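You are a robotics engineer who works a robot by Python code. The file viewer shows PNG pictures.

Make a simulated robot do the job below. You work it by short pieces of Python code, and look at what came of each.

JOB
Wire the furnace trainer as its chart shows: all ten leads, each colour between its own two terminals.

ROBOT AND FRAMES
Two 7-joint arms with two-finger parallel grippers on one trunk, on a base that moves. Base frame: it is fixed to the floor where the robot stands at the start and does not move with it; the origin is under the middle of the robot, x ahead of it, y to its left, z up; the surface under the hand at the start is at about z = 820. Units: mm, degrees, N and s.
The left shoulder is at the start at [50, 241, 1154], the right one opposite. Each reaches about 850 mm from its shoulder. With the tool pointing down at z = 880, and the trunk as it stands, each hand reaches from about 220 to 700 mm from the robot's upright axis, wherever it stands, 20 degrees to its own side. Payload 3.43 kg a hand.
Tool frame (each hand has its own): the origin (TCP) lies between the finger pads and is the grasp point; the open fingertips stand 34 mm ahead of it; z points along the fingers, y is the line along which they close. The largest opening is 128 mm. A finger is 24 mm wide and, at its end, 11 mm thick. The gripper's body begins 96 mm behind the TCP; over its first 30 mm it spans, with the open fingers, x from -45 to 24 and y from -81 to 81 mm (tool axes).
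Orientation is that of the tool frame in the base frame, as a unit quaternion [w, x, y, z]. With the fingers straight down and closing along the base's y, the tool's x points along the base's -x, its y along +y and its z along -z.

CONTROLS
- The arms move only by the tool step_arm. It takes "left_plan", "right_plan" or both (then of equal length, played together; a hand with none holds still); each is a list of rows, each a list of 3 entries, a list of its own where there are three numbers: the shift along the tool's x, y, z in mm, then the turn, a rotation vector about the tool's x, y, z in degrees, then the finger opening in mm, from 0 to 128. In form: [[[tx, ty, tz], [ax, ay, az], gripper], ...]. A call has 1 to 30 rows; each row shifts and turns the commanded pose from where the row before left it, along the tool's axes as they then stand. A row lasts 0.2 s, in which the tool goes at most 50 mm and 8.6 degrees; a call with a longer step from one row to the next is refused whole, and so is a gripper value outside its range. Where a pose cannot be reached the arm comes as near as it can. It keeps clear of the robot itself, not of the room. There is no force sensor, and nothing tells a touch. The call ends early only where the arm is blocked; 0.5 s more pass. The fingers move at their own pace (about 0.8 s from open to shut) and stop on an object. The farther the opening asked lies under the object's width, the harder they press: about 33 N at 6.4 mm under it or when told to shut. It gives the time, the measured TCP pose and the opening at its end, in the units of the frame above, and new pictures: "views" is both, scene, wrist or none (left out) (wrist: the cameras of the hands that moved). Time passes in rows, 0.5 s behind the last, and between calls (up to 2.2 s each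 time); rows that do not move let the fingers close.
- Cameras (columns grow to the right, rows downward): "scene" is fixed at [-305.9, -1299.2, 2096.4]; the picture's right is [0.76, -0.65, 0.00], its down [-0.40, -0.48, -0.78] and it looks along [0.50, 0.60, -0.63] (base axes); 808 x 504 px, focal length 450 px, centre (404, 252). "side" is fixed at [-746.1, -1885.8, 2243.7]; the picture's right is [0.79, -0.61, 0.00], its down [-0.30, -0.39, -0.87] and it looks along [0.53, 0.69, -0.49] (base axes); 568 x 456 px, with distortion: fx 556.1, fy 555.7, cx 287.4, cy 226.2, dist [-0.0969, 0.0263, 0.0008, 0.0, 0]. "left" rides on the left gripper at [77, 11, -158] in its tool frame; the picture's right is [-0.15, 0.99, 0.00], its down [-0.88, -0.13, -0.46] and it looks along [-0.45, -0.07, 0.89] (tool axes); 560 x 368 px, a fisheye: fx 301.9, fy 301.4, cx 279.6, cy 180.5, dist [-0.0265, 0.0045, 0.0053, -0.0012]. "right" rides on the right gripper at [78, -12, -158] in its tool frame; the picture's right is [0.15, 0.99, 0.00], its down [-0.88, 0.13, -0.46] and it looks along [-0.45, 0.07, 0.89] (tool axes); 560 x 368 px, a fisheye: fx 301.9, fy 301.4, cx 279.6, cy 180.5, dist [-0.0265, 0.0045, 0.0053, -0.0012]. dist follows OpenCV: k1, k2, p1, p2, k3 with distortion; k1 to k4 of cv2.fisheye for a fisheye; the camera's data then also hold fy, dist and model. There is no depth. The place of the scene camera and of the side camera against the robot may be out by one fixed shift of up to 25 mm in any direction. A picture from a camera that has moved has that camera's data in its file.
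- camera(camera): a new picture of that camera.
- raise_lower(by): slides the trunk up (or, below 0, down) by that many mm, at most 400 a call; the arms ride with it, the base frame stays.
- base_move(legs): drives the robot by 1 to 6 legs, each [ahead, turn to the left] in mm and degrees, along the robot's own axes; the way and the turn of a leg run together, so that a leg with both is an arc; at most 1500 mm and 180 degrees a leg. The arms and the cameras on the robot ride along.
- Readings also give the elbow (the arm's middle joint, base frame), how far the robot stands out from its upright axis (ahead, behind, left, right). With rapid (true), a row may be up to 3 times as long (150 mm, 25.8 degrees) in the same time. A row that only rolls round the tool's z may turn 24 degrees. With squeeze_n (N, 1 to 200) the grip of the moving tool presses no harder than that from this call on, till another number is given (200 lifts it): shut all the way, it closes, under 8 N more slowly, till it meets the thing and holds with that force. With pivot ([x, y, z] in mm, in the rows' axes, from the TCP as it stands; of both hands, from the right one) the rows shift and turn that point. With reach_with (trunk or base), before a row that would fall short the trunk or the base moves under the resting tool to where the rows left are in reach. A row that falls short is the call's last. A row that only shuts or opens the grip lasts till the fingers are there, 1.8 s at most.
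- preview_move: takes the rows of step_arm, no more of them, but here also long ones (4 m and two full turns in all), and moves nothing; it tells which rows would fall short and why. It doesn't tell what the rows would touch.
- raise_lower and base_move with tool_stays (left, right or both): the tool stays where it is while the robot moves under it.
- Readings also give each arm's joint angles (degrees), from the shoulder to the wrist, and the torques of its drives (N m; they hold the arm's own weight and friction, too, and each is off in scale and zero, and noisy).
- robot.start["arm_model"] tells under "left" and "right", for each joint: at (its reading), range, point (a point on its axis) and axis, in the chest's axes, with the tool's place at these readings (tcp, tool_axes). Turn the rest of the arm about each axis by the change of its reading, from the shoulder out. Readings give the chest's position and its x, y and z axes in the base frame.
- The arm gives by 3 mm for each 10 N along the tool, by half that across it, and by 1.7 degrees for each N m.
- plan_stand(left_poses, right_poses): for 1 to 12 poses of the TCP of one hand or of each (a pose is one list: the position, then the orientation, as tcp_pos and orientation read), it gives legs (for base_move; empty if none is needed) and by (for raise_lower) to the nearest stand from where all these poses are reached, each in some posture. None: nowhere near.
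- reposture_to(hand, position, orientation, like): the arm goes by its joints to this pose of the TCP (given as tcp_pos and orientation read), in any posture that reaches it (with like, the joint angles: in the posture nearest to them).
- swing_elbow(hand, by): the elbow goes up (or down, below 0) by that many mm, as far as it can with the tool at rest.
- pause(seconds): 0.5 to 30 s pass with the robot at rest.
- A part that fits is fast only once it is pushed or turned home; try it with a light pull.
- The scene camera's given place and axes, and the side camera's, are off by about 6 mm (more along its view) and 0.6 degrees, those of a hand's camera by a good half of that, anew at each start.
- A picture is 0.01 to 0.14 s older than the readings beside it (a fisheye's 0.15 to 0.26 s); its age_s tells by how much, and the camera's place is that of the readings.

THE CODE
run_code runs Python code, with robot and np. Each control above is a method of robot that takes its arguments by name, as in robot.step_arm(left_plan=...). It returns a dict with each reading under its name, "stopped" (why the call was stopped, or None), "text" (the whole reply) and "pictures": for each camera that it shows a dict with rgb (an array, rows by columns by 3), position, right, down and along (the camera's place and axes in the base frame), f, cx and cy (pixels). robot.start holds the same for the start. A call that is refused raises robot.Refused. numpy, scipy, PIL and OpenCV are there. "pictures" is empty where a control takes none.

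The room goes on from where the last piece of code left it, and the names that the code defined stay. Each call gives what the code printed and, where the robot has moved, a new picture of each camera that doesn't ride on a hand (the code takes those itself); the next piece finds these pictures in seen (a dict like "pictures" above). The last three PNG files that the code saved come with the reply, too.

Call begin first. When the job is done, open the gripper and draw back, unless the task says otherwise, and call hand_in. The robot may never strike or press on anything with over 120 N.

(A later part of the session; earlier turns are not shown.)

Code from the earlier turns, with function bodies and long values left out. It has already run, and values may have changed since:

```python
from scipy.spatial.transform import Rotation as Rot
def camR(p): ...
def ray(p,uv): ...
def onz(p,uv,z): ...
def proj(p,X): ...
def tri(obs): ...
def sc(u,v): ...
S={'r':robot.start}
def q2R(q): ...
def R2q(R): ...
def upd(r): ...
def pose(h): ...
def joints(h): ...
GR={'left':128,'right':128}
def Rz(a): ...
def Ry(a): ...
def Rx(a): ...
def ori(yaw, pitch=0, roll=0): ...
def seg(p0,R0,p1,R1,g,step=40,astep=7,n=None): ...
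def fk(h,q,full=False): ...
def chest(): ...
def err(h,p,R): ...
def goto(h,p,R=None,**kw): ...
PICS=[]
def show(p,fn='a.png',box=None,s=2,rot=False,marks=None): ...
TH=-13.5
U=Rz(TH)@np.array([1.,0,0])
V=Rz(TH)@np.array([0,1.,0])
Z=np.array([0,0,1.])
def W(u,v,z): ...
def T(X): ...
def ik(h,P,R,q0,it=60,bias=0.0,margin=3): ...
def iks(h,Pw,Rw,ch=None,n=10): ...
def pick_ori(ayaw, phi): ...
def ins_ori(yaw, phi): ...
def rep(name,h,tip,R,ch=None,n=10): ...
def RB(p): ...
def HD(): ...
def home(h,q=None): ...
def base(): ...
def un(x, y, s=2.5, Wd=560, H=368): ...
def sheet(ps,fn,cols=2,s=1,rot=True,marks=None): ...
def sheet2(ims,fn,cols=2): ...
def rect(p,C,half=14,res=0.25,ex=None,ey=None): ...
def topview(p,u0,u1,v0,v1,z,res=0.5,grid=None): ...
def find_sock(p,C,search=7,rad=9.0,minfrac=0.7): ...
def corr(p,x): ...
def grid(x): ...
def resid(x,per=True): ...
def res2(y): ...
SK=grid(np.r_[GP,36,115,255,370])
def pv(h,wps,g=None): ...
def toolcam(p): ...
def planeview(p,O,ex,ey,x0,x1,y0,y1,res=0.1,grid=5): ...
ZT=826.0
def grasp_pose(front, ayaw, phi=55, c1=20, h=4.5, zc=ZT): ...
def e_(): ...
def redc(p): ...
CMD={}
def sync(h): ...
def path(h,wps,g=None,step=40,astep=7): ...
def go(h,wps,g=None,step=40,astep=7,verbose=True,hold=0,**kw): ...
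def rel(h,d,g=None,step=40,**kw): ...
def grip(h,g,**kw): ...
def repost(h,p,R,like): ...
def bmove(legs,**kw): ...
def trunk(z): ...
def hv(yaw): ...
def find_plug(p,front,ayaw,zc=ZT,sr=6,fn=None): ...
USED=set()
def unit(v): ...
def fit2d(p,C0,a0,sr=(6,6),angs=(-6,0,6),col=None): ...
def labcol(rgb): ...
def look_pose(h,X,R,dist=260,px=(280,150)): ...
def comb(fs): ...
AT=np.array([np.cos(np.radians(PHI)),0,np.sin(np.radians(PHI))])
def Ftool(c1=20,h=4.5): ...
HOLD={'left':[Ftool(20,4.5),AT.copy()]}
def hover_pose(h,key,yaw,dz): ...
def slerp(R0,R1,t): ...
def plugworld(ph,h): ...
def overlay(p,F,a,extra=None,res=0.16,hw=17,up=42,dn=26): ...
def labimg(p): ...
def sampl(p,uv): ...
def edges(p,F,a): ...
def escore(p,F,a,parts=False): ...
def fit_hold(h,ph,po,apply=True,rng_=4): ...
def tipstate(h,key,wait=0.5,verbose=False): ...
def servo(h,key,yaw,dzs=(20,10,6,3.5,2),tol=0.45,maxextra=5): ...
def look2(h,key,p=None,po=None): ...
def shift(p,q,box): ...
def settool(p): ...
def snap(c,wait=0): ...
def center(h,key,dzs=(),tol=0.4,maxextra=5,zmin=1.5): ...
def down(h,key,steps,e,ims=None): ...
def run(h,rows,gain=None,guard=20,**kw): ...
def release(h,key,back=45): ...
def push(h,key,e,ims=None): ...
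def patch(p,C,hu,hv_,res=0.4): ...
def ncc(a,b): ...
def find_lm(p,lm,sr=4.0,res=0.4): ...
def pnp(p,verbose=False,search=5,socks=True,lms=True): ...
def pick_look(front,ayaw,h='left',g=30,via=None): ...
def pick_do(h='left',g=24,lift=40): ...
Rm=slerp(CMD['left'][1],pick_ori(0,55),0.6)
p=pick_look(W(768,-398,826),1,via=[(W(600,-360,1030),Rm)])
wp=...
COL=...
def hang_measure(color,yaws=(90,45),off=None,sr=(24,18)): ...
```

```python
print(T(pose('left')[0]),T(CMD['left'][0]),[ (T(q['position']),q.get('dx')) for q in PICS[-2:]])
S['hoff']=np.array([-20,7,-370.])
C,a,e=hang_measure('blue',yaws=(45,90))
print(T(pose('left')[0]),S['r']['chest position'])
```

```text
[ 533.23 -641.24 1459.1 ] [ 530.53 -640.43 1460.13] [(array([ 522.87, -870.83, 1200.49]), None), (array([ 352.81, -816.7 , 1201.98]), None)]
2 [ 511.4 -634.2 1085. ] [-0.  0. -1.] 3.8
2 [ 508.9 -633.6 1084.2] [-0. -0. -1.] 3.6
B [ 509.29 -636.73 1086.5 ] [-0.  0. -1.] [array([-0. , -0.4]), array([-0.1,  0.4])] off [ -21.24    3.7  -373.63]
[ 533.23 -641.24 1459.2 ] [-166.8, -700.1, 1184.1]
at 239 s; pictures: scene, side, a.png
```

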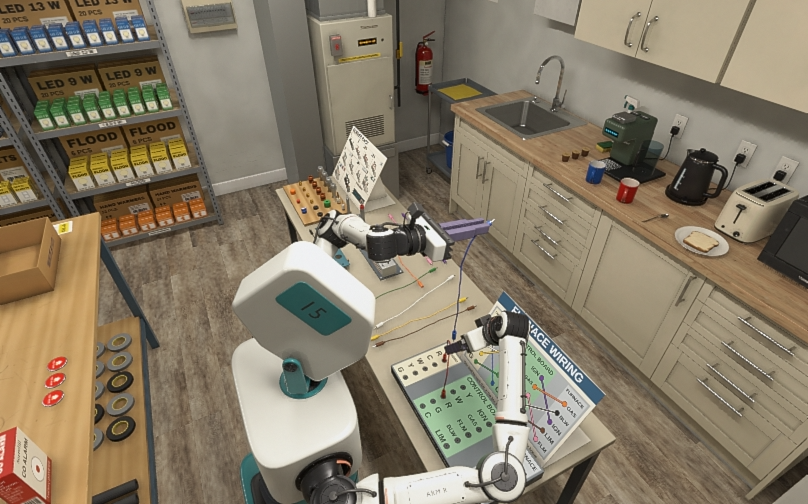

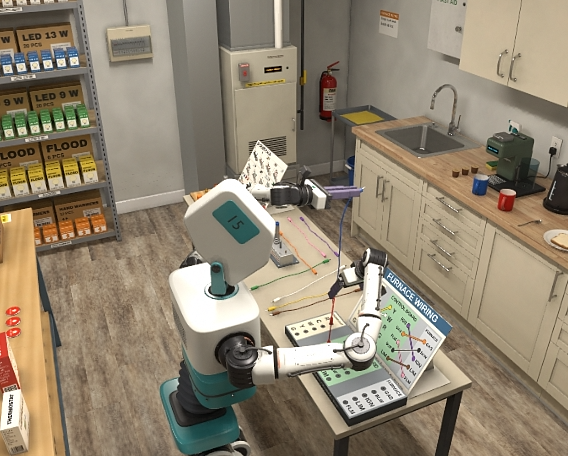

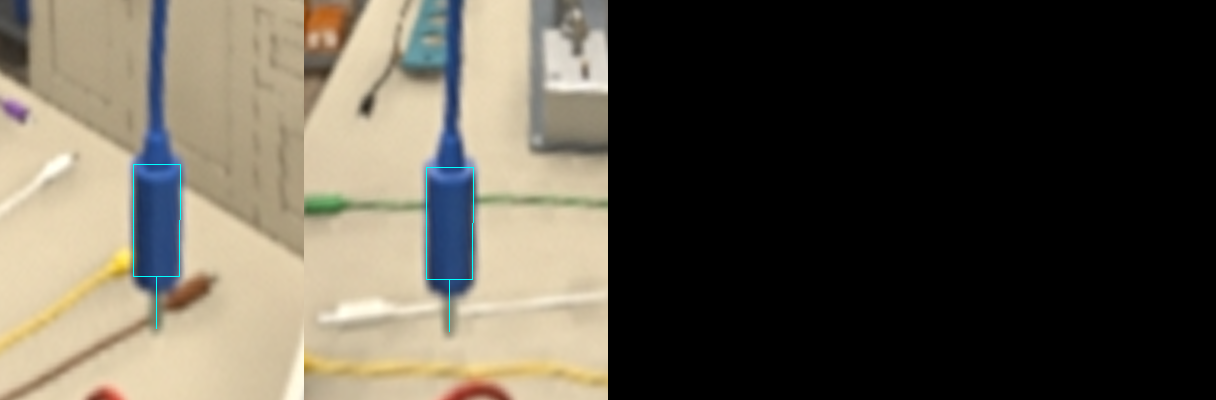

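```python
def air_grasp(color,yaw):
    C,a=S['B']; R=ins_ori(yaw,55); R=Rot.from_rotvec(np.cross(-Z,a)*0.7).as_matrix()@R
    Ft=Ftool(21,9); P=C+a*14-R@Ft
    goto('right',P-hv(yaw)*32,R,g=40,verbose=False)
    p=pnp(snap('right',0.8)); f=fit2d(p,C,a,col=labcol(COL[color])); d=f['C']-C; off=p['tcp']-CMD['right'][0]
    print('seen shift',T(d),'tcp off',T(off),'score %.1f'%f['score'])
    if np.linalg.norm(d)>5.5: f['im'].save('a.png'); raise RuntimeError('plug not where measured')
    goto('right',P+d-off,R,step=12,verbose=False)
    grip('right',0); w=S['r']['right_grip_width']
    HOLD['right']=[Ftool(21,9)+np.array([0,1.,0]),AT.copy()]
    p=snap('right',0.5); S['gim']=overlay(p,*plugworld(p,'right'),res=0.16,hw=14,up=36,dn=20)
    if not 9.5<w<13: raise RuntimeError('grip width %.1f'%w)
def descend(kl,kr,yl,yr,dz=45,out=15):
    PL,RL=hover_pose('left',kl,yl,dz); PR,RR=hover_pose('right',kr,yr,dz); PL=PL+V*out; PR=PR-V*out
    p0,R0=CMD['left']; pr0,Rr0=CMD['right']
    top=np.array([PL[0],PL[1],1130.])+V*20
    go('left',[(p0+(top-p0)*0.25,R0),(p0+(top-p0)*0.6+V*15,slerp(R0,RL,0.45)),(top,RL)],step=30,verbose=False)
    go('right',[(np.array([PR[0],PR[1],pr0[2]])-V*20,RR)],step=25,verbose=False)
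    goto('left',PL+V*15+Z*60,RL,step=25,verbose=False)
    go('right',[(PR-V*15+Z*40,RR),(PR,RR)],step=25)
    goto('left',PL,RL,step=20)
def measure_holds(rng_=4,which=('left','right')):
    pl=pnp(snap('left',0.7),True); pr=pnp(snap('right'),True); ims=[]
    if 'left' in which: ims+=fit_hold('left',pl,pr,rng_=rng_)
    if 'right' in which: ims+=fit_hold('right',pr,pl,rng_=rng_)
    sheet2(ims,'a.png',4); sheet([pl,pr],'b.png',2,s=1.2); S['pl'],S['pr']=pl,pr
air_grasp('blue',85)
descend('T1','L4',-85,92)
measure_holds()
```

```text
seen shift [-0.64  0.02 -0.12] tcp off [ 0.35  1.36 -1.15] score 3.8
right grip 11.1
right at [ 395.2 -705.6  958.8] err [-0.6  0.4  0.5] 0.15 grip 11.1 q [72, 34, -74, 112, 88, -66, -18] elb [303, -1123, 1101]
left at [ 499.6 -517.   955.9] err [-0.6 -0.  -1.4] 0.12 grip 11.5 q [76, 58, -76, 93, 110, -70, -54] elb [230, -224, 1138]
pnp left 6 11 [ 0.15 -1.11 -0.36  0.01  0.05 -0.08] rms 0.05
pnp right 7 10 [-2.52  1.54  0.16  0.09 -0.02  0.01] rms 0.06
left c1 22.3 h 4.9 y -0.2 tilt 1.1 0.8 dx [-0.4 -0.2  2.3  1.1  0.8  0.4] [5.5, 4.5, 4.1, 2.7, 3.0] [4.2, 3.0, 4.7, 3.8, 3.8]
right c1 20.4 h 9.8 y 1.0 tilt -1.9 0.1 dx [ 0.8 -0.  -0.6 -1.9  0.1  0.1] [5.7, 4.3, 3.2, 4.1, 4.1] [5.2, 2.7, 5.1, 4.2, 4.3]
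at 256 s; pictures: scene, side, a.png, b.png
```

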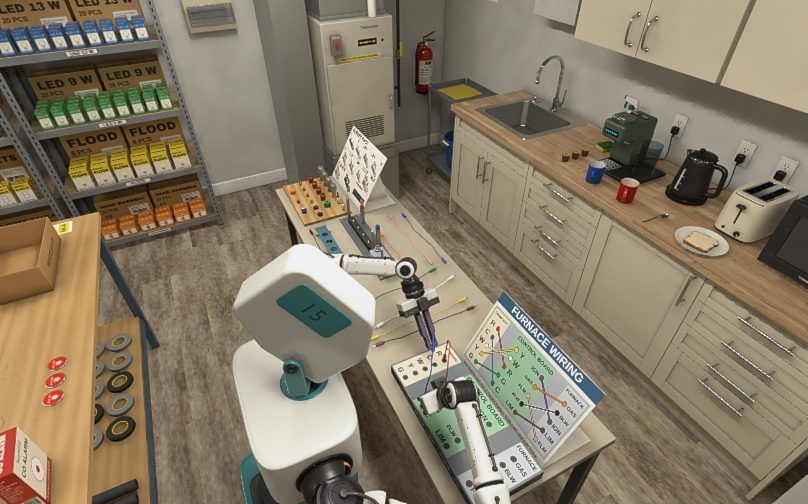

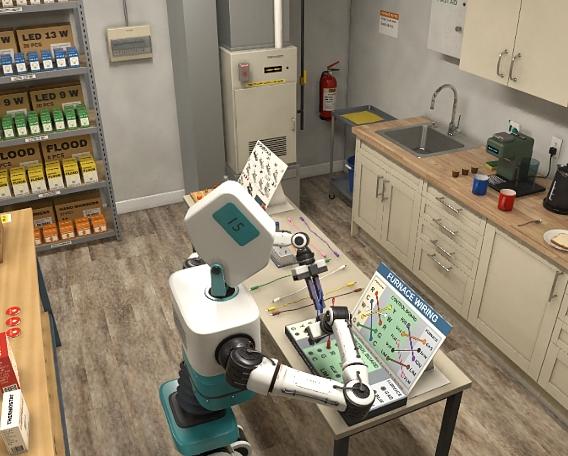

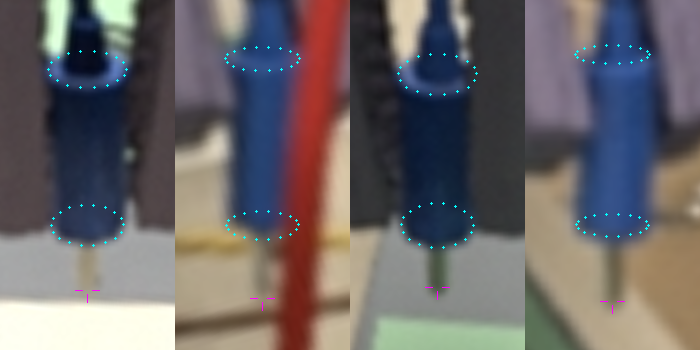

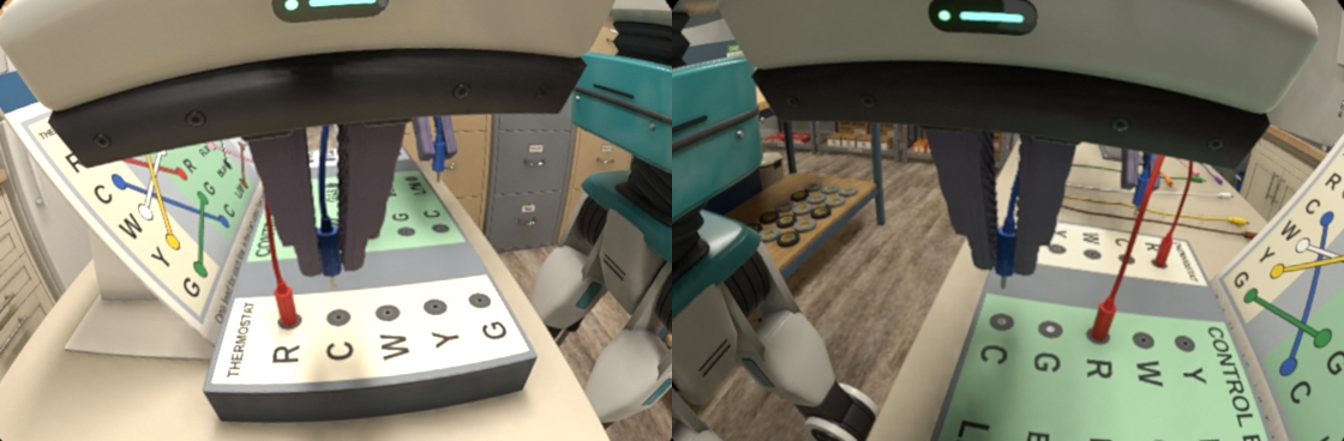

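```python
def center(h,key,dzs=(),tol=0.55,maxextra=5,zmin=1.6):
    seq=list(dzs); n=0; log=[]
    while True:
        p,e,a=tipstate(h,key); log.append('(%.1f %.1f %.1f)'%tuple(e))
        if p['nsock']<4: raise RuntimeError('few landmarks')
        if seq: dz=seq.pop(0); k=1
        elif np.hypot(*e[:2])<tol or n>=maxextra: print(h,key,*log,'n',p['nsock']); return p,e
        else: dz=max(e[2]-0.3,zmin); n+=1; k=0.8
        rel(h,W(-e[0]*k,-e[1]*k,dz-e[2]),step=6,verbose=False,gain=0)
def release(h,key,back=45):
    grip(h,20); USED.add(key)
    rel(h,-CMD[h][1][:,2]*back,step=12,verbose=False)
DEPTH={}
def insert(h,key,yaw,ims):
    P,R=hover_pose(h,key,yaw,17); go(h,[(P+Z*14,R),(P,R)],step=12,verbose=False)
    p,e=center(h,key,dzs=(9,4.5,2.2))
    ims.append(overlay(p,*plugworld(p,h),extra=SK[key],res=0.16,hw=14,up=36,dn=20))
    if np.hypot(*e[:2])>1.0: print('not centred'); return False
    ok=push(h,key,e,ims)
    if ok:
        release(h,key); p=pnp(snap(h,0.5))
        ims.append(overlay(p,SK[key]+Z*0.55,-Z,extra=SK[key],res=0.16,hw=14,up=36,dn=20))
    return ok
ims=[]
if insert('left','T1',-87,ims): insert('right','L4',90,ims)
sheet2(ims,'a.png',8)
```

```text
left T1 (0.5 0.4 13.3) (-0.0 -0.4 9.1) (-0.4 1.0 5.0) (0.0 -0.5 2.9) n 13
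 cmd -6.0 tip [ 0.  -0.5 -4.4] n 14 tq1 15.1
 cmd -14.0 tip [ 0.2 -0.6 -9.7] n 13 tq1 12.79
 cmd -21.0 tip [  0.3  -0.8 -14.5] n 11 tq1 10.67
 cmd -24.0 tip [  0.4  -1.  -14.6] n 11 tq1 7.64
 cmd -16.1 tip [  0.4  -1.  -14.6] n 9 tq1 14.83
HOME
left grip 20.8
right L4 (1.3 0.2 15.5) (1.2 0.5 8.7) (-1.0 0.5 4.7) (-0.3 -0.1 2.3) n 17
 cmd -6.0 tip [-0.   0.3 -4.4] n 15 tq1 9.85
 cmd -14.0 tip [-0.1  0.2 -9.4] n 13 tq1 7.68
 cmd -21.0 tip [ -0.1   0.1 -13.5] n 13 tq1 7.03
 cmd -24.0 tip [  0.    0.2 -13.6] n 13 tq1 4.99
 cmd -15.1 tip [ -0.    0.1 -13.5] n 13 tq1 9.79
HOME
right grip 20.4
at 285 s; pictures: scene, side, a.png
```

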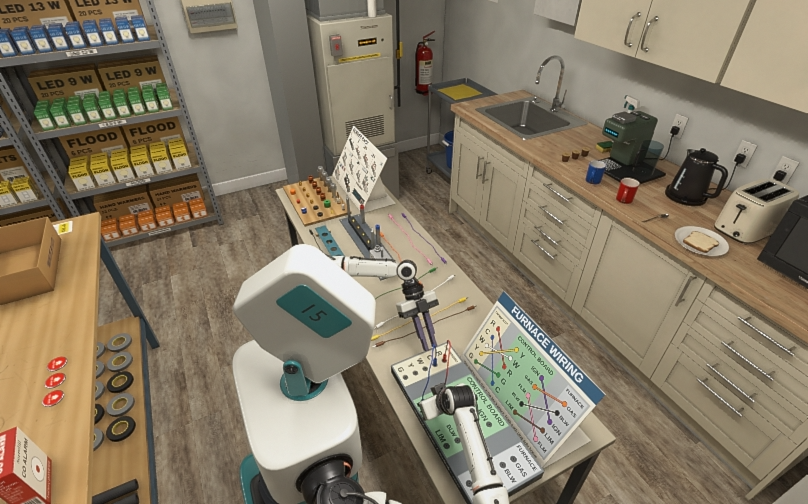

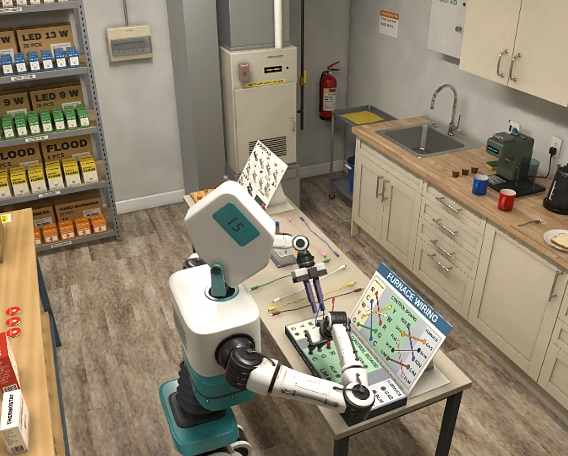

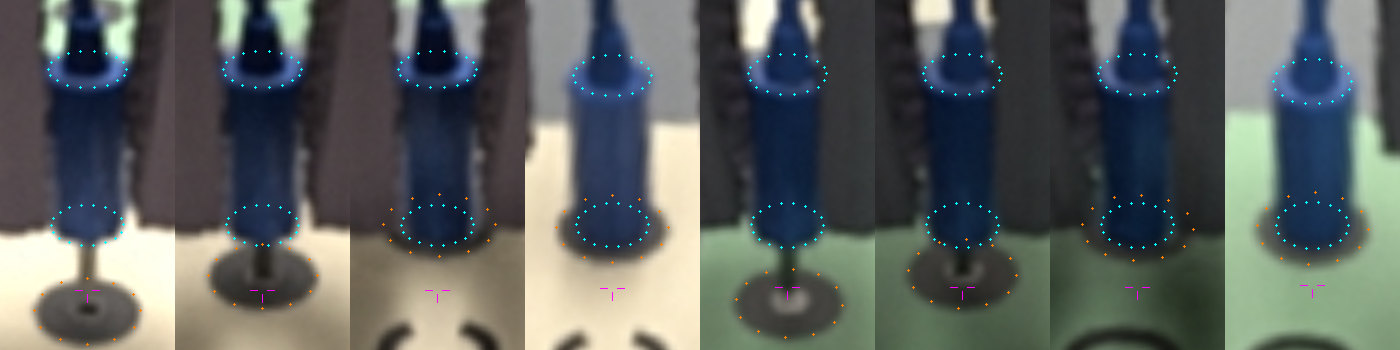

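```python
def retreat(pr_to=None):
    for h in GR: rel(h,-CMD[h][1][:,2]*60+Z*30,step=25,verbose=False)
    goto('right',W(450,-820,1140) if pr_to is None else pr_to,ori(TH+85,40),g=110,verbose=False)
retreat()
goto('left',W(520,-420,1050),ori(TH-75,45),verbose=False)
pl=snap('left',0.3); pr=snap('right'); sheet([pl,pr],'b.png',2,s=1.2)
Rm=slerp(CMD['left'][1],pick_ori(0,55),0.6)
p=pick_look(W(778,-317.5,826),1,via=[(W(600,-330,1030),Rm)])
pick_do(g=24)
```

```text
Traceback (most recent call last):
  File "code48", line 7, in <module>
    pl=snap('left',0.3); pr=snap('right'); sheet([pl,pr],'b.png',2,s=1.2)
  File "code34", line 17, in snap
    def snap(c,wait=0): return settool(_snap(c,wait))
                                       ~~~~~^^^^^^^^
  File "code15", line 7, in snap
    if wait: upd(robot.pause(seconds=wait))
                 ~~~~~~~~~~~^^^^^^^^^^^^^^
Refused: 0.3 is not a number from 0.5 to 30
at 290 s; pictures: scene, side
```

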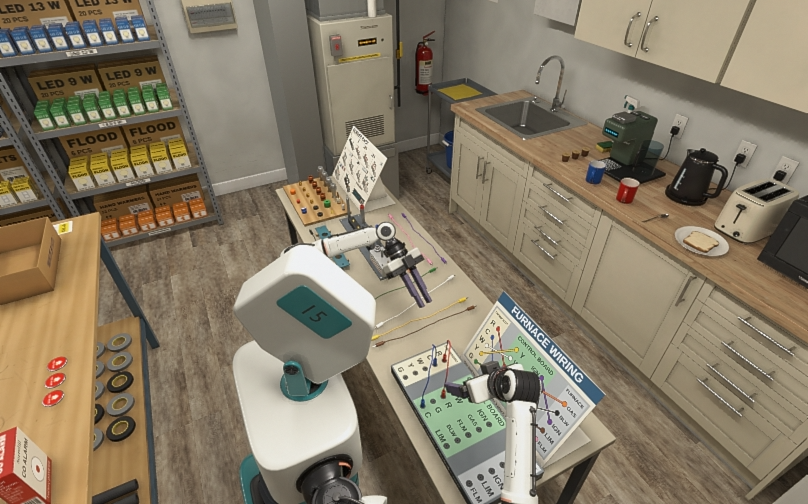

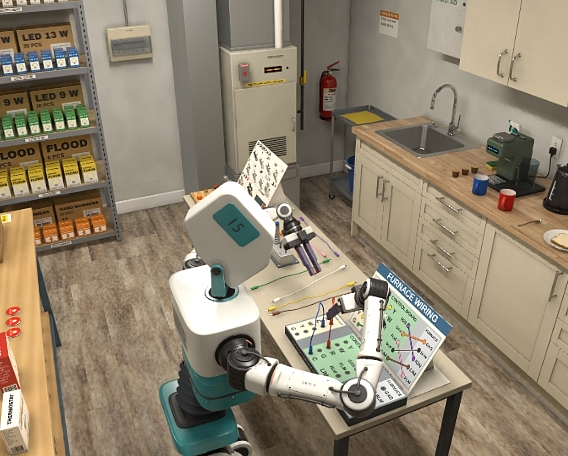

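```python
Rm=slerp(CMD['left'][1],pick_ori(0,55),0.6)
p=pick_look(W(778,-317.5,826),1,via=[(W(600,-330,1030),Rm)])
pick_do(g=24)
def lift_hang(Bnear,hyaw=0,H=(530,-640,1460),mid=None):
    # arc that keeps the other plug (at table u,v = Bnear) from being dragged until it lifts
    p0,R0=CMD['left']; B=W(Bnear[0],Bnear[1],826); d=p0-B; d[2]=0; dirn=unit(d); wp=[]; Rh=pick_ori(hyaw,82)
    for ang,t in ((30,0.2),(50,0.5),(70,0.8)):
        wp.append((B+dirn*365*np.cos(np.radians(ang))+Z*(20+365*np.sin(np.radians(ang))),slerp(R0,Rh,t)))
    q=T(wp[-1][0]); wp.append((W(max(q[0],510),min(q[1],-330) if mid is None else mid,1440),Rh))
    go('left',wp,step=25); goto('left',W(*H),Rh,step=15)
lift_hang((385,-335),hyaw=20)
upd(robot.pause(seconds=2))
S['hoff']=np.array([-21,4,-373.])
C,a,e=hang_measure('yellow',yaws=(90,45))
sheet2(S['pkim']+S['hims'],'a.png',5)
```

```text
left at [ 738.8 -319.2  898.1] err [ 1.8 -1.   2.3] 0.2 grip 29.5 q [69, 49, -83, 64, 48, -26, -140] elb [259, -257, 1106]
plug front [ 776.9 -318.   826. ] yaw 2.0 score 5.58
plug front [ 777.9 -317.6  826. ] yaw 3.5 score 5.32
left at [ 737.4 -318.8  852.5] err [-0.1  0.6  1.7] 0.07 grip 24.4 q [64, 45, -81, 59, 41, -22, -134] elb [264, -274, 1084]
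left grip 11.6
left at [ 508.9 -328.8 1440.4] err [-1.1  1.2  0.4] 0.37 grip 11.6 q [112, 60, -53, 110, 44, -96, -134] elb [210, -221, 1255]
left at [ 531.  -638.3 1461.6] err [0.9 1.7 1.6] 0.21 grip 11.6 q [133, 11, -81, 86, 47, -107, -105] elb [275, -435, 1392]
3 [ 504.1 -643.4 1076.9] [ 0.04  0.   -1.  ] 3.2
2 [ 512.6 -645.9 1079.8] [ 0.03 -0.02 -1.  ] 2.4
B [ 505.5  -654.32 1084.86] [ 0.04 -0.01 -1.  ] [array([-0.4,  1.4]), array([-0.2, -1.4])] off [ -28.29   -5.42 -375.54]
at 320 s; pictures: scene, side, a.png
```

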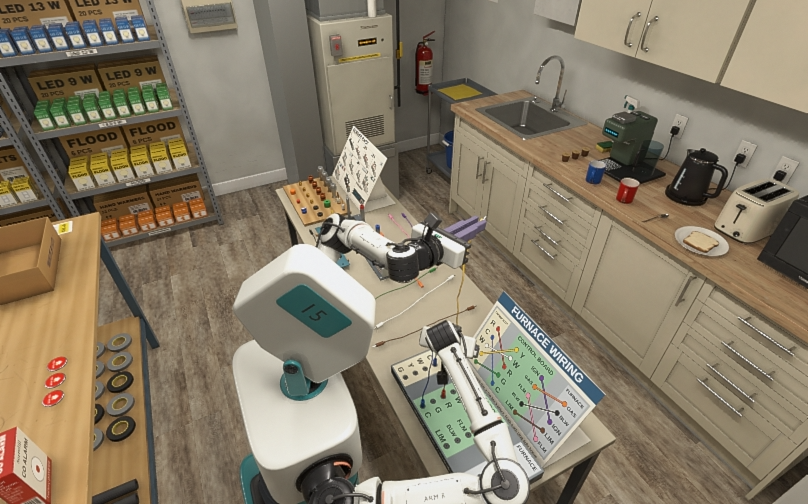

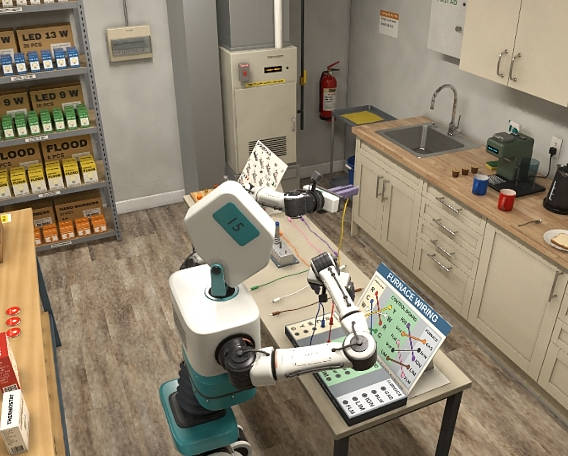

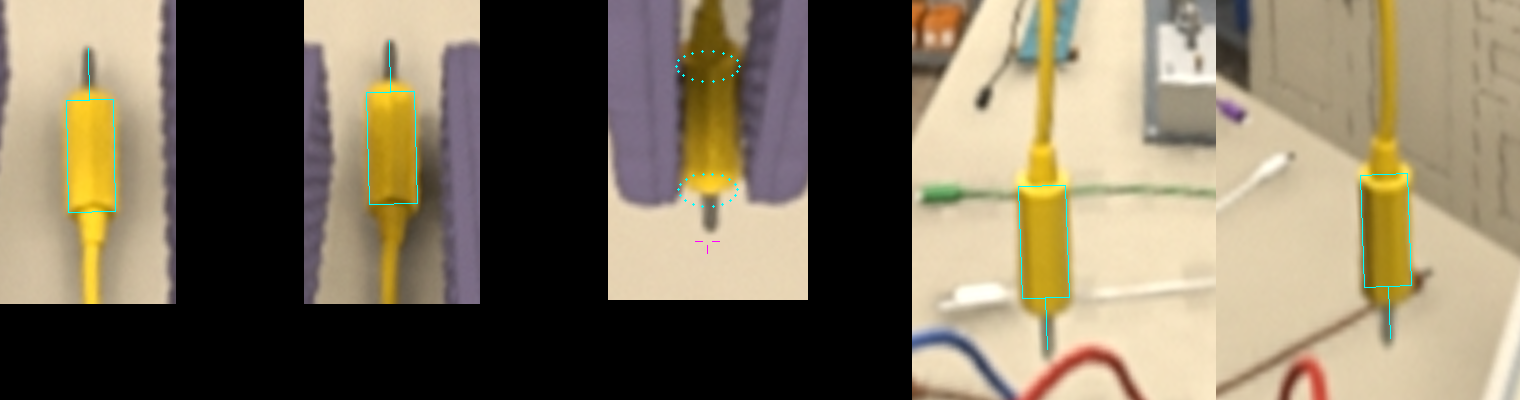

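```python
air_grasp('yellow',45)
HOLD['left']=[Ftool(18,5),AT.copy()]
descend('T3','L0',-97,82)
measure_holds()
```

```text
seen shift [-0.28  0.22  1.08] tcp off [ 1.49  0.27 -1.06] score 2.5
right grip 10.8
right at [ 536.2 -707.6  956.8] err [-0.1 -1.4 -1.5] 0.27 grip 10.8 q [76, 24, -74, 82, 93, -66, -29] elb [333, -1074, 1111]
left at [ 432.2 -515.   953.2] err [-1.1  1.6 -2.1] 0.09 grip 11.2 q [96, 64, -102, 103, 123, -65, -67] elb [205, -207, 1186]
pnp left 5 9 [ 0.15 -0.86  0.02  0.01 -0.1  -0.05] rms 0.05
pnp right 6 12 [-0.81  1.26  0.14  0.13 -0.03 -0.08] rms 0.08
left c1 17.9 h 3.5 y -0.3 tilt -0.1 0.7 dx [-1.5 -0.3 -0.1 -0.1  0.7  0.2] [4.8, 6.0, 4.1, 2.6, 2.3] [3.4, 2.8, 5.5, 3.7, 3.9]
right c1 19.4 h 6.8 y 1.1 tilt -3.3 0.3 dx [-2.2  0.1 -1.6 -3.3  0.3  0.1] [4.8, 5.4, 3.6, 3.7, 3.6] [4.6, 2.7, 4.6, 2.5, 2.8]
at 337 s; pictures: scene, side, a.png, b.png
```

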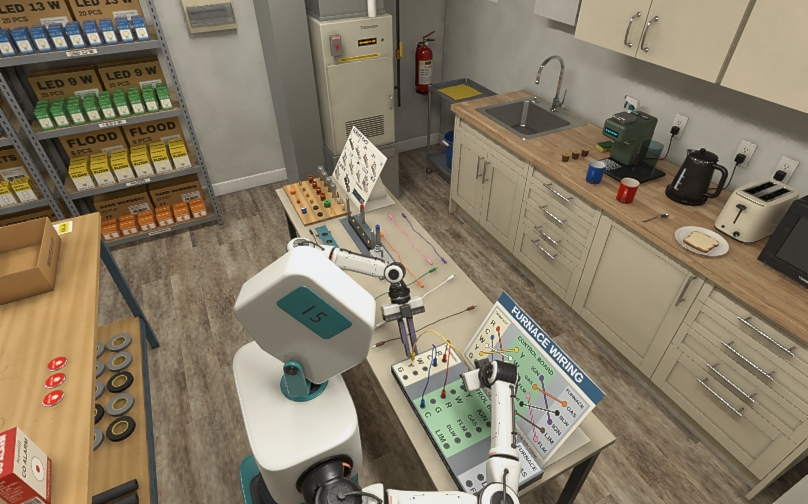

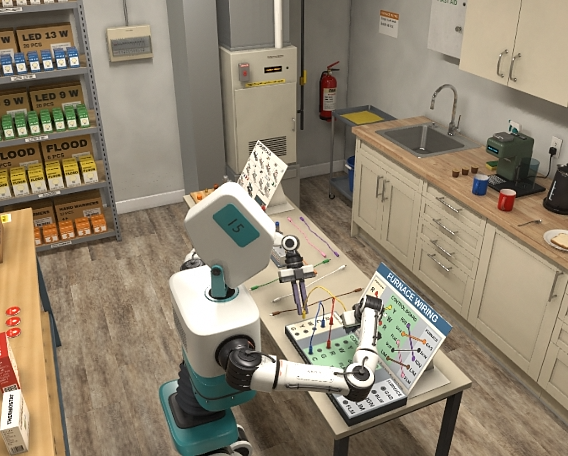

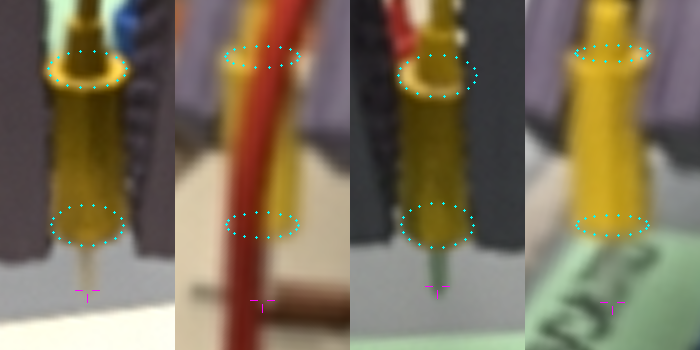

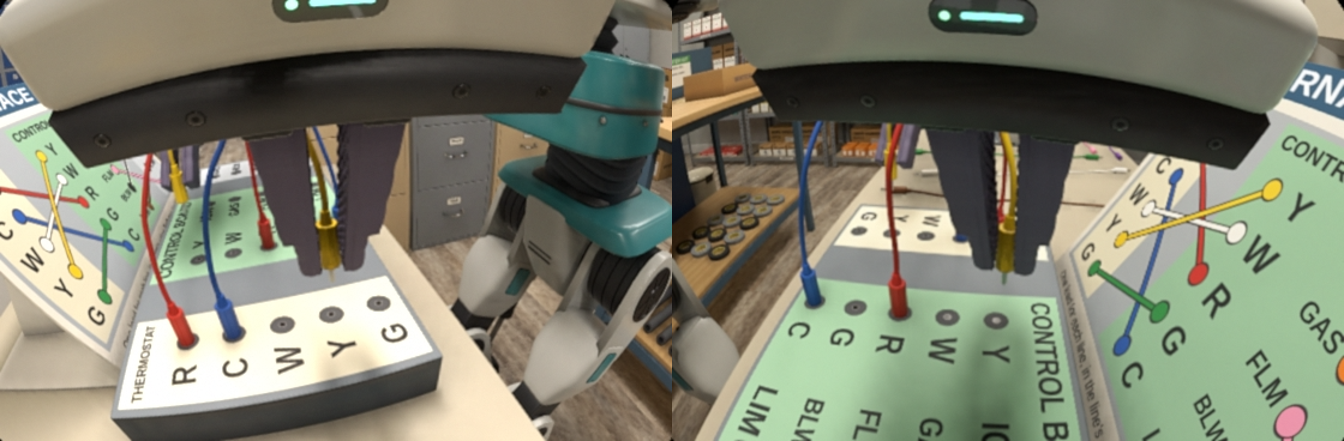

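```python
rel('left',-U*25-Z*5,step=15); rel('right',-Z*12+V*8,step=15)
measure_holds(rng_=3)
```

```text
left at [ 408.4 -516.2  948.8] err [ 0.4 -0.  -1. ] 0.07 grip 11.2 q [97, 68, -104, 109, 121, -63, -65] elb [187, -200, 1190]
right at [ 536.1 -699.   945.6] err [-0.2 -0.5 -0.3] 0.2 grip 10.8 q [75, 23, -75, 82, 91, -65, -29] elb [333, -1069, 1109]
pnp left 5 10 [ 0.76 -0.83 -0.95  0.01 -0.08 -0.07] rms 0.05
pnp right 6 13 [ 0.3   1.57  0.22  0.02 -0.04 -0.07] rms 0.07
left c1 18.4 h 3.6 y -0.3 tilt 1.5 -0.1 dx [ 0.1  0.   0.5  1.6 -0.7  0.1] [4.7, 6.0, 4.1, 2.7, 5.0] [4.5, 3.4, 4.0, 3.6, 3.8]
right c1 19.0 h 7.3 y 0.9 tilt -3.5 0.1 dx [ 0.5 -0.2 -0.5 -0.2 -0.2 -1.4] [4.6, 5.4, 3.6, 3.9, 3.5] [3.9, 3.6, 3.5, 3.8, 3.0]
at 339 s; pictures: scene, side, a.png, b.png
```

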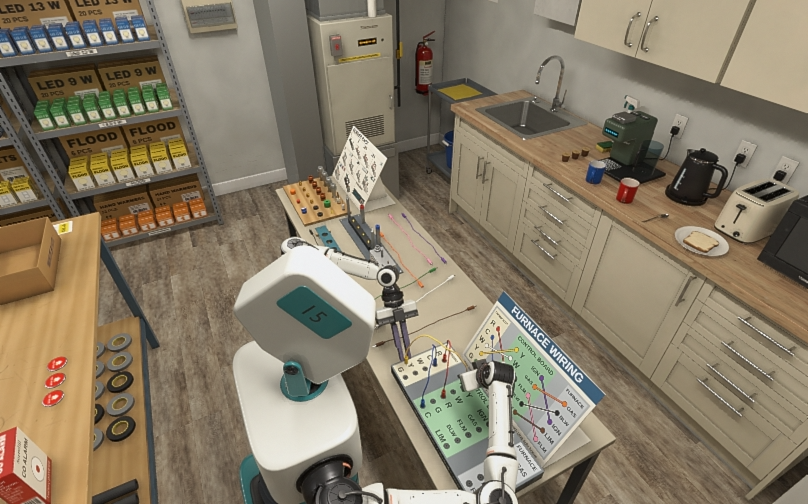

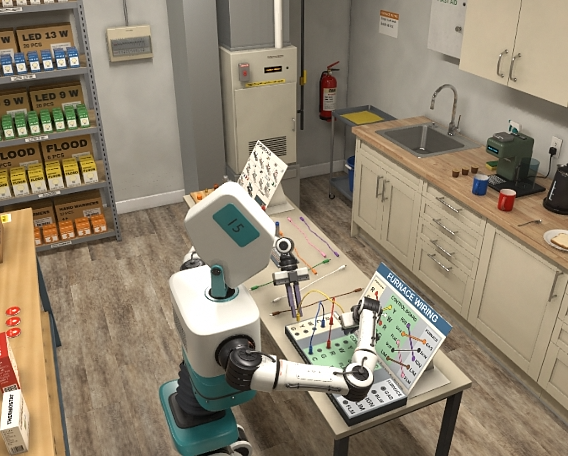

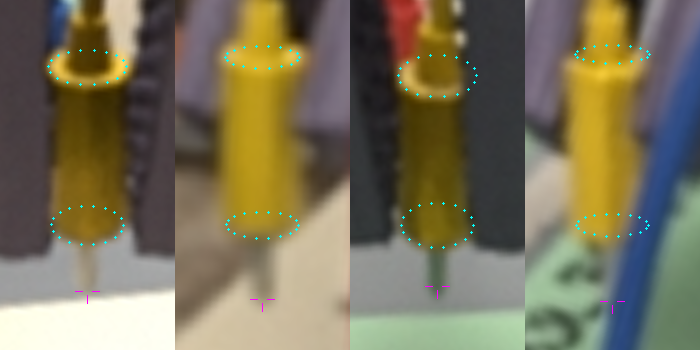

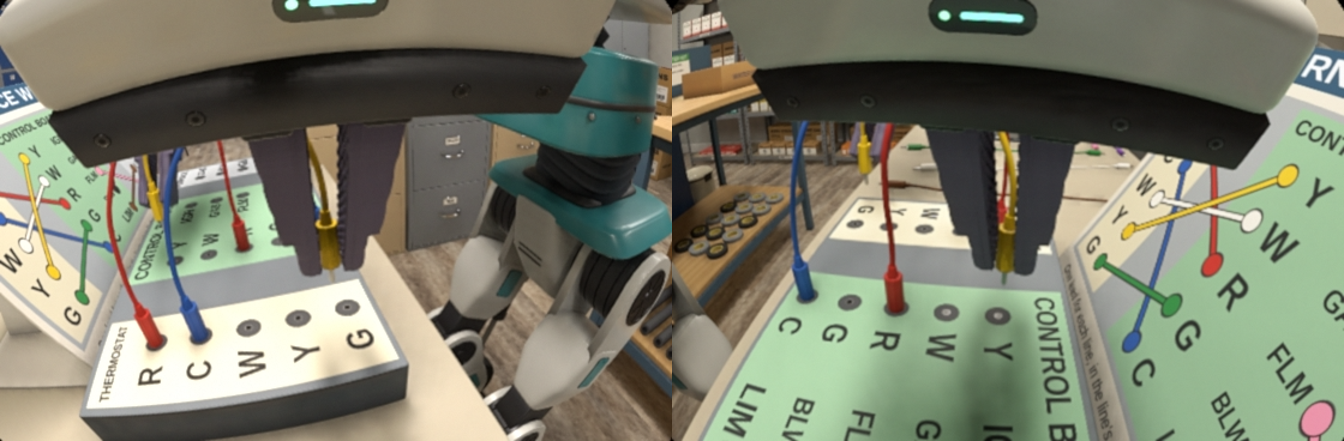

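```python
HOLD['right'][0]=Ftool(19.3,7.0)+np.array([0,1.05,0])
ims=[]
if insert('left','T3',-90,ims): insert('right','L0',86,ims)
sheet2(ims,'a.png',8)
```

```text
left T3 (-1.1 0.6 14.8) (0.4 -0.2 9.0) (-0.1 1.2 4.9) (-0.8 -0.4 1.7) (0.7 0.1 1.7) (-0.3 0.4 1.7) (0.2 -0.9 2.7) (0.0 0.1 2.5) n 12
 cmd -6.0 tip [-0.2  0.3 -4.8] n 12 tq1 12.4
 cmd -14.0 tip [-0.2  0.1 -9.7] n 10 tq1 11.25
 cmd -21.0 tip [ -0.   -0.6 -14.5] n 10 tq1 8.15
 cmd -24.0 tip [  0.   -0.9 -14.6] n 10 tq1 6.58
 cmd -16.1 tip [ -0.   -0.7 -14.5] n 10 tq1 12.28
HOME
left grip 20.3
right L0 (1.7 2.0 14.7) (-0.6 -1.0 8.0) (-0.6 -0.8 5.8) (1.0 0.3 2.6) (0.1 0.6 2.6) (-0.3 -0.5 1.6) (0.5 -0.7 1.6) (-0.0 0.7 0.6) (-0.0 0.6 2.0) n 19
 cmd -6.0 tip [ 0.2  0.2 -3.6] n 20 tq1 12.71
 cmd -14.0 tip [ 0.2  0.1 -8.3] n 20 tq1 11.47
 cmd -21.0 tip [  0.2   0.  -13.3] n 19 tq1 10.37
 cmd -24.0 tip [  0.2   0.1 -13.3] n 18 tq1 8.66
 cmd -14.8 tip [  0.2  -0.  -13.3] n 20 tq1 14.2
HOME
right grip 20.0
at 377 s; pictures: scene, side, a.png
```

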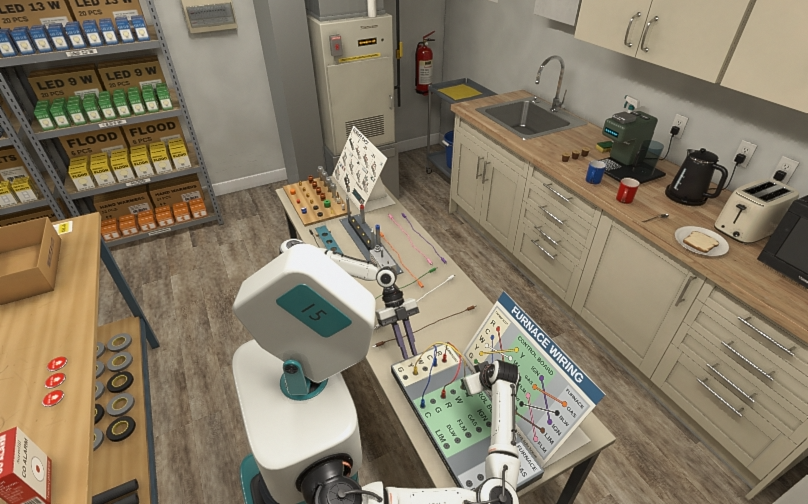

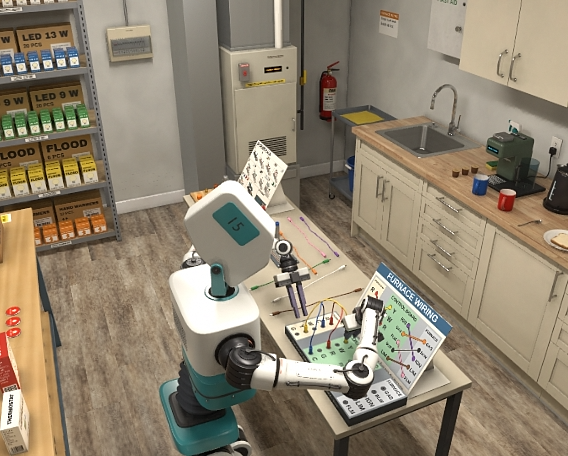

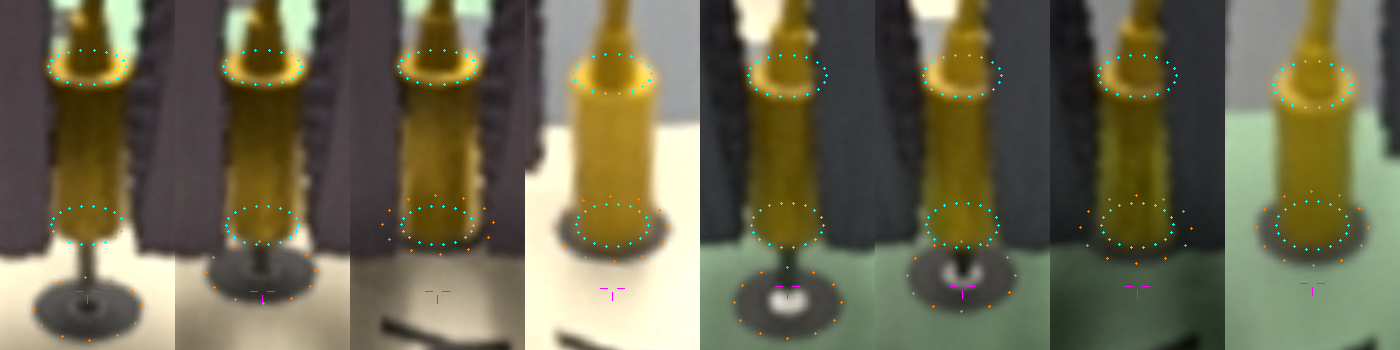

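```python
retreat(W(450,-850,1170))
goto('left',W(520,-420,1120),ori(TH-75,45),verbose=False)
trunk(1085)
Rm=slerp(CMD['left'][1],pick_ori(10,55),0.6)
goto('left',W(600,-320,1030),Rm)
P,R=grasp_pose(W(806,-183,826),14)
pv('left',[(P+Z*110-hv(14)*40,R),(P,R)])
p=pick_look(W(806,-183,826),14)
show(p,'b.png',s=1.5); S['im'].save('a.png')
```

```text
trunk None [-167.0, -699.6, 1082.8]
left at [ 600.2 -319.2 1030.8] err [0.2 0.8 0.8] 0.37 grip 20.3 q [112, 59, -94, 80, 90, -79, -109] elb [218, -220, 1155]
preview left every row is in reach
left at [ 767.2 -194.9  894.9] err [ 1.  -1.9 -0.9] 0.17 grip 30.2 q [88, 46, -100, 45, 75, -28, -153] elb [283, -270, 1074]
plug front [ 804.5 -183.4  826. ] yaw 15.6 score 3.49
at 390 s; pictures: scene, side, b.png, a.png
```

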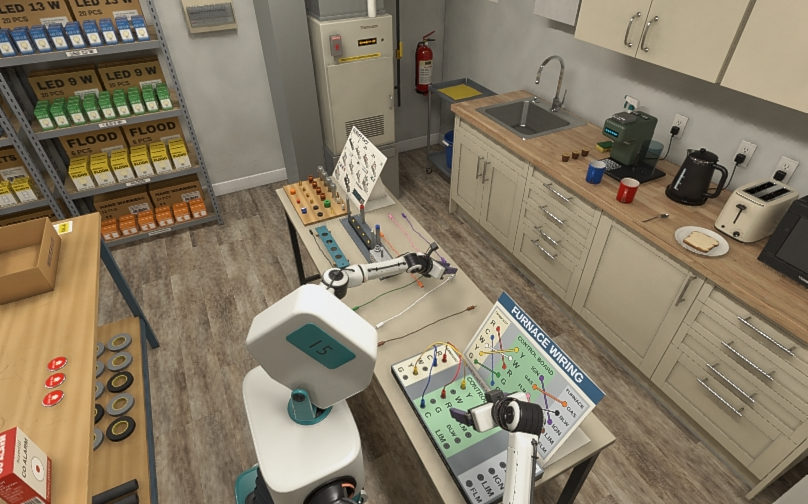

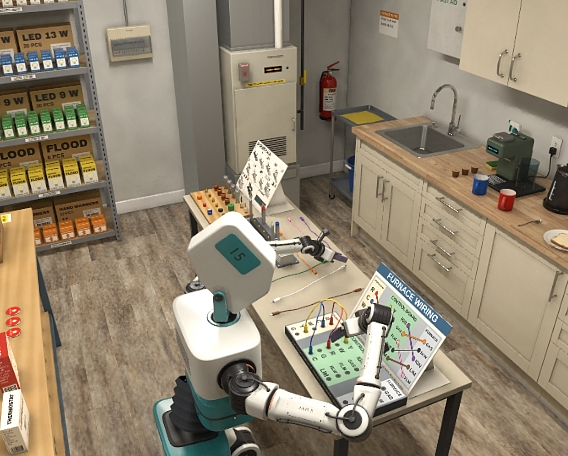

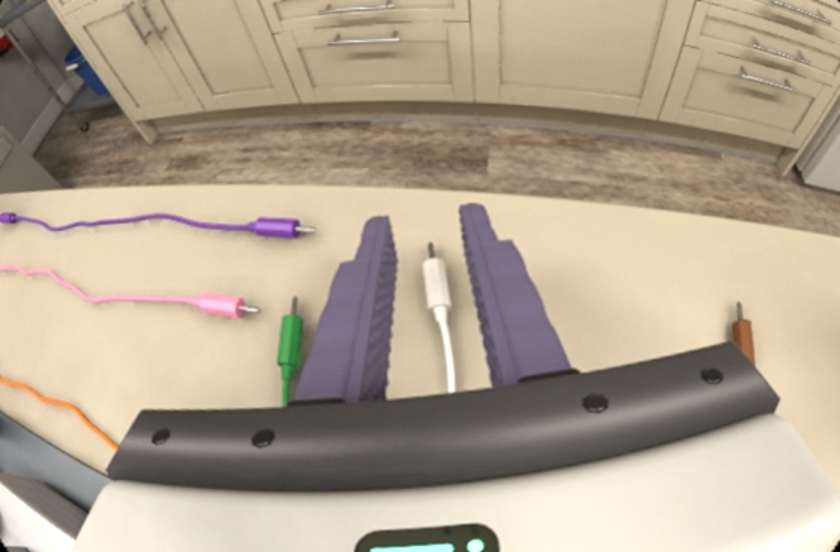

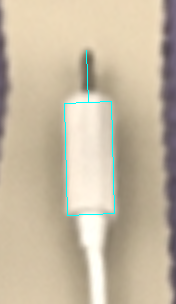

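```python
_gp=grasp_pose
def grasp_pose(front,ayaw,phi=55,c1=20.5,h=5.0,zc=ZT): return _gp(front,ayaw,phi,c1,h,zc)
pick_do(g=26)
rel('left',-hv(15)*25+Z*20,verbose=False)
trunk(1182)
lift_hang((424,-289),hyaw=15)
upd(robot.pause(seconds=3))
S['hoff']=np.array([-24,0,-374.])
C,a,e=hang_measure('white',yaws=(90,45))
sheet2(S['pkim']+S['hims'],'a.png',5)
```

```text
plug front [ 803.6 -184.4  826. ] yaw 15.6 score 3.08
left at [ 763.  -194.7  851.2] err [-0.6  0.5  0.9] 0.36 grip 26.4 q [83, 45, -102, 43, 69, -23, -143] elb [287, -278, 1060]
left grip 10.7
trunk None [-167.7, -700.0, 1176.5]
left at [ 540.6 -327.8 1442.9] err [-3.8  2.3  2.9] 0.35 grip 10.7 q [130, 64, -79, 104, 54, -79, -131] elb [169, -209, 1279]
left at [ 527.  -641.3 1461.9] err [-3.1 -1.4  1.9] 0.22 grip 10.7 q [135, 15, -81, 90, 50, -102, -105] elb [268, -419, 1393]
2 [ 504.8 -646.7 1096. ] [ 0.04  0.   -1.  ] 2.2
1 [ 501.9 -643.3 1090.6] [ 0.02 -0.01 -1.  ] 2.0
B [ 503.84 -640.48 1090.78] [ 0.03  0.01 -1.  ] [array([ 0.6, -1.9]), array([0.2, 2. ])] off [ -24.31    6.46 -369.85]
at 417 s; pictures: scene, side, a.png
```

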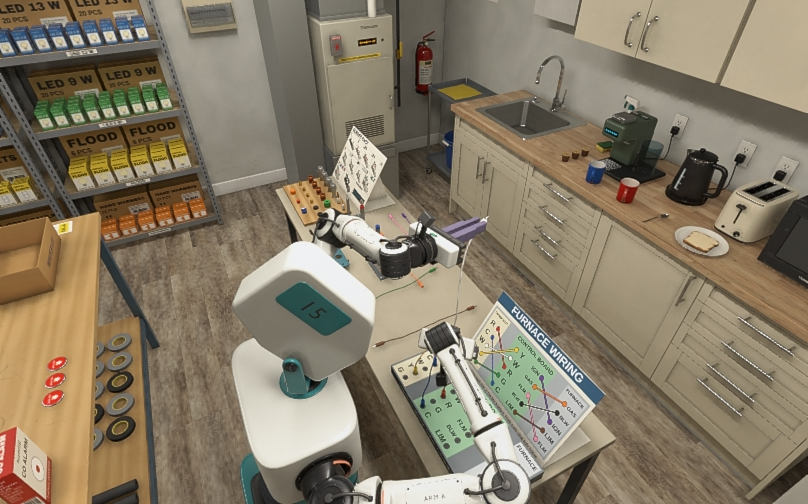

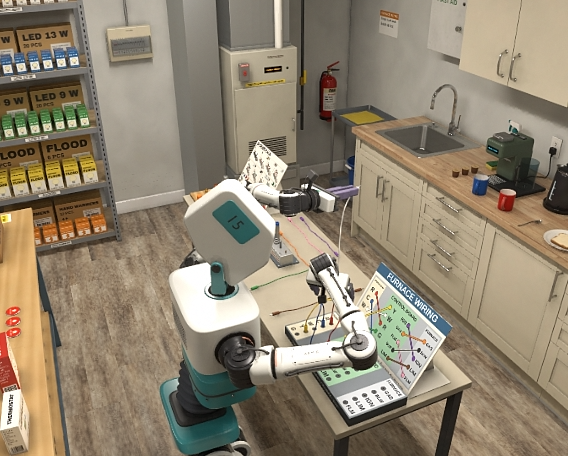

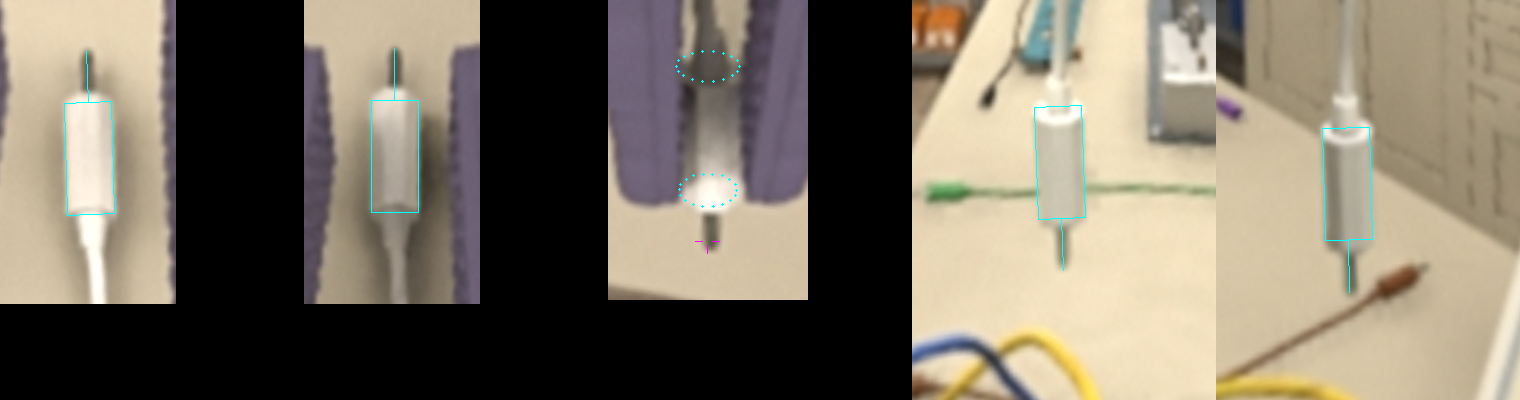

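```python
air_grasp('white',45)
HOLD['left']=[Ftool(20.5,5),AT.copy()]
descend('T2','L1',-110,68)
measure_holds()
```

```text
seen shift [ 0.34 -0.23 -2.02] tcp off [ 0.71  0.57 -0.54] score 2.1
right grip 11.2
right at [ 495.8 -705.2  959.2] err [ 0.3 -0.1  0.9] 0.32 grip 11.2 q [77, 30, -79, 101, 79, -61, 0] elb [320, -1104, 1124]
left at [ 473.8 -518.5  957.6] err [-0.8 -0.6 -0.2] 0.23 grip 10.7 q [85, 53, -89, 85, 122, -79, -81] elb [255, -243, 1169]
pnp left 3 11 [ 0.13 -0.47 -1.03  0.05 -0.13 -0.18] rms 0.06
pnp right 3 12 [-0.65  0.28  0.68  0.02 -0.01 -0.03] rms 0.06
left c1 22.1 h 3.8 y -0.4 tilt 0.0 0.7 dx [-1.2 -0.4  1.6  0.   0.7 -0. ] [3.1, 6.4, 3.8, 2.5, 2.2] [2.3, 3.9, 2.8, 2.8, 5.1]
right c1 19.8 h 9.2 y 1.0 tilt 0.2 -0.1 dx [ 0.2 -0.  -1.2  0.2 -0.1 -0.2] [3.6, 5.5, 3.5, 4.1, 3.4] [4.2, 3.9, 2.2, 3.7, 3.7]
at 433 s; pictures: scene, side, a.png, b.png
```

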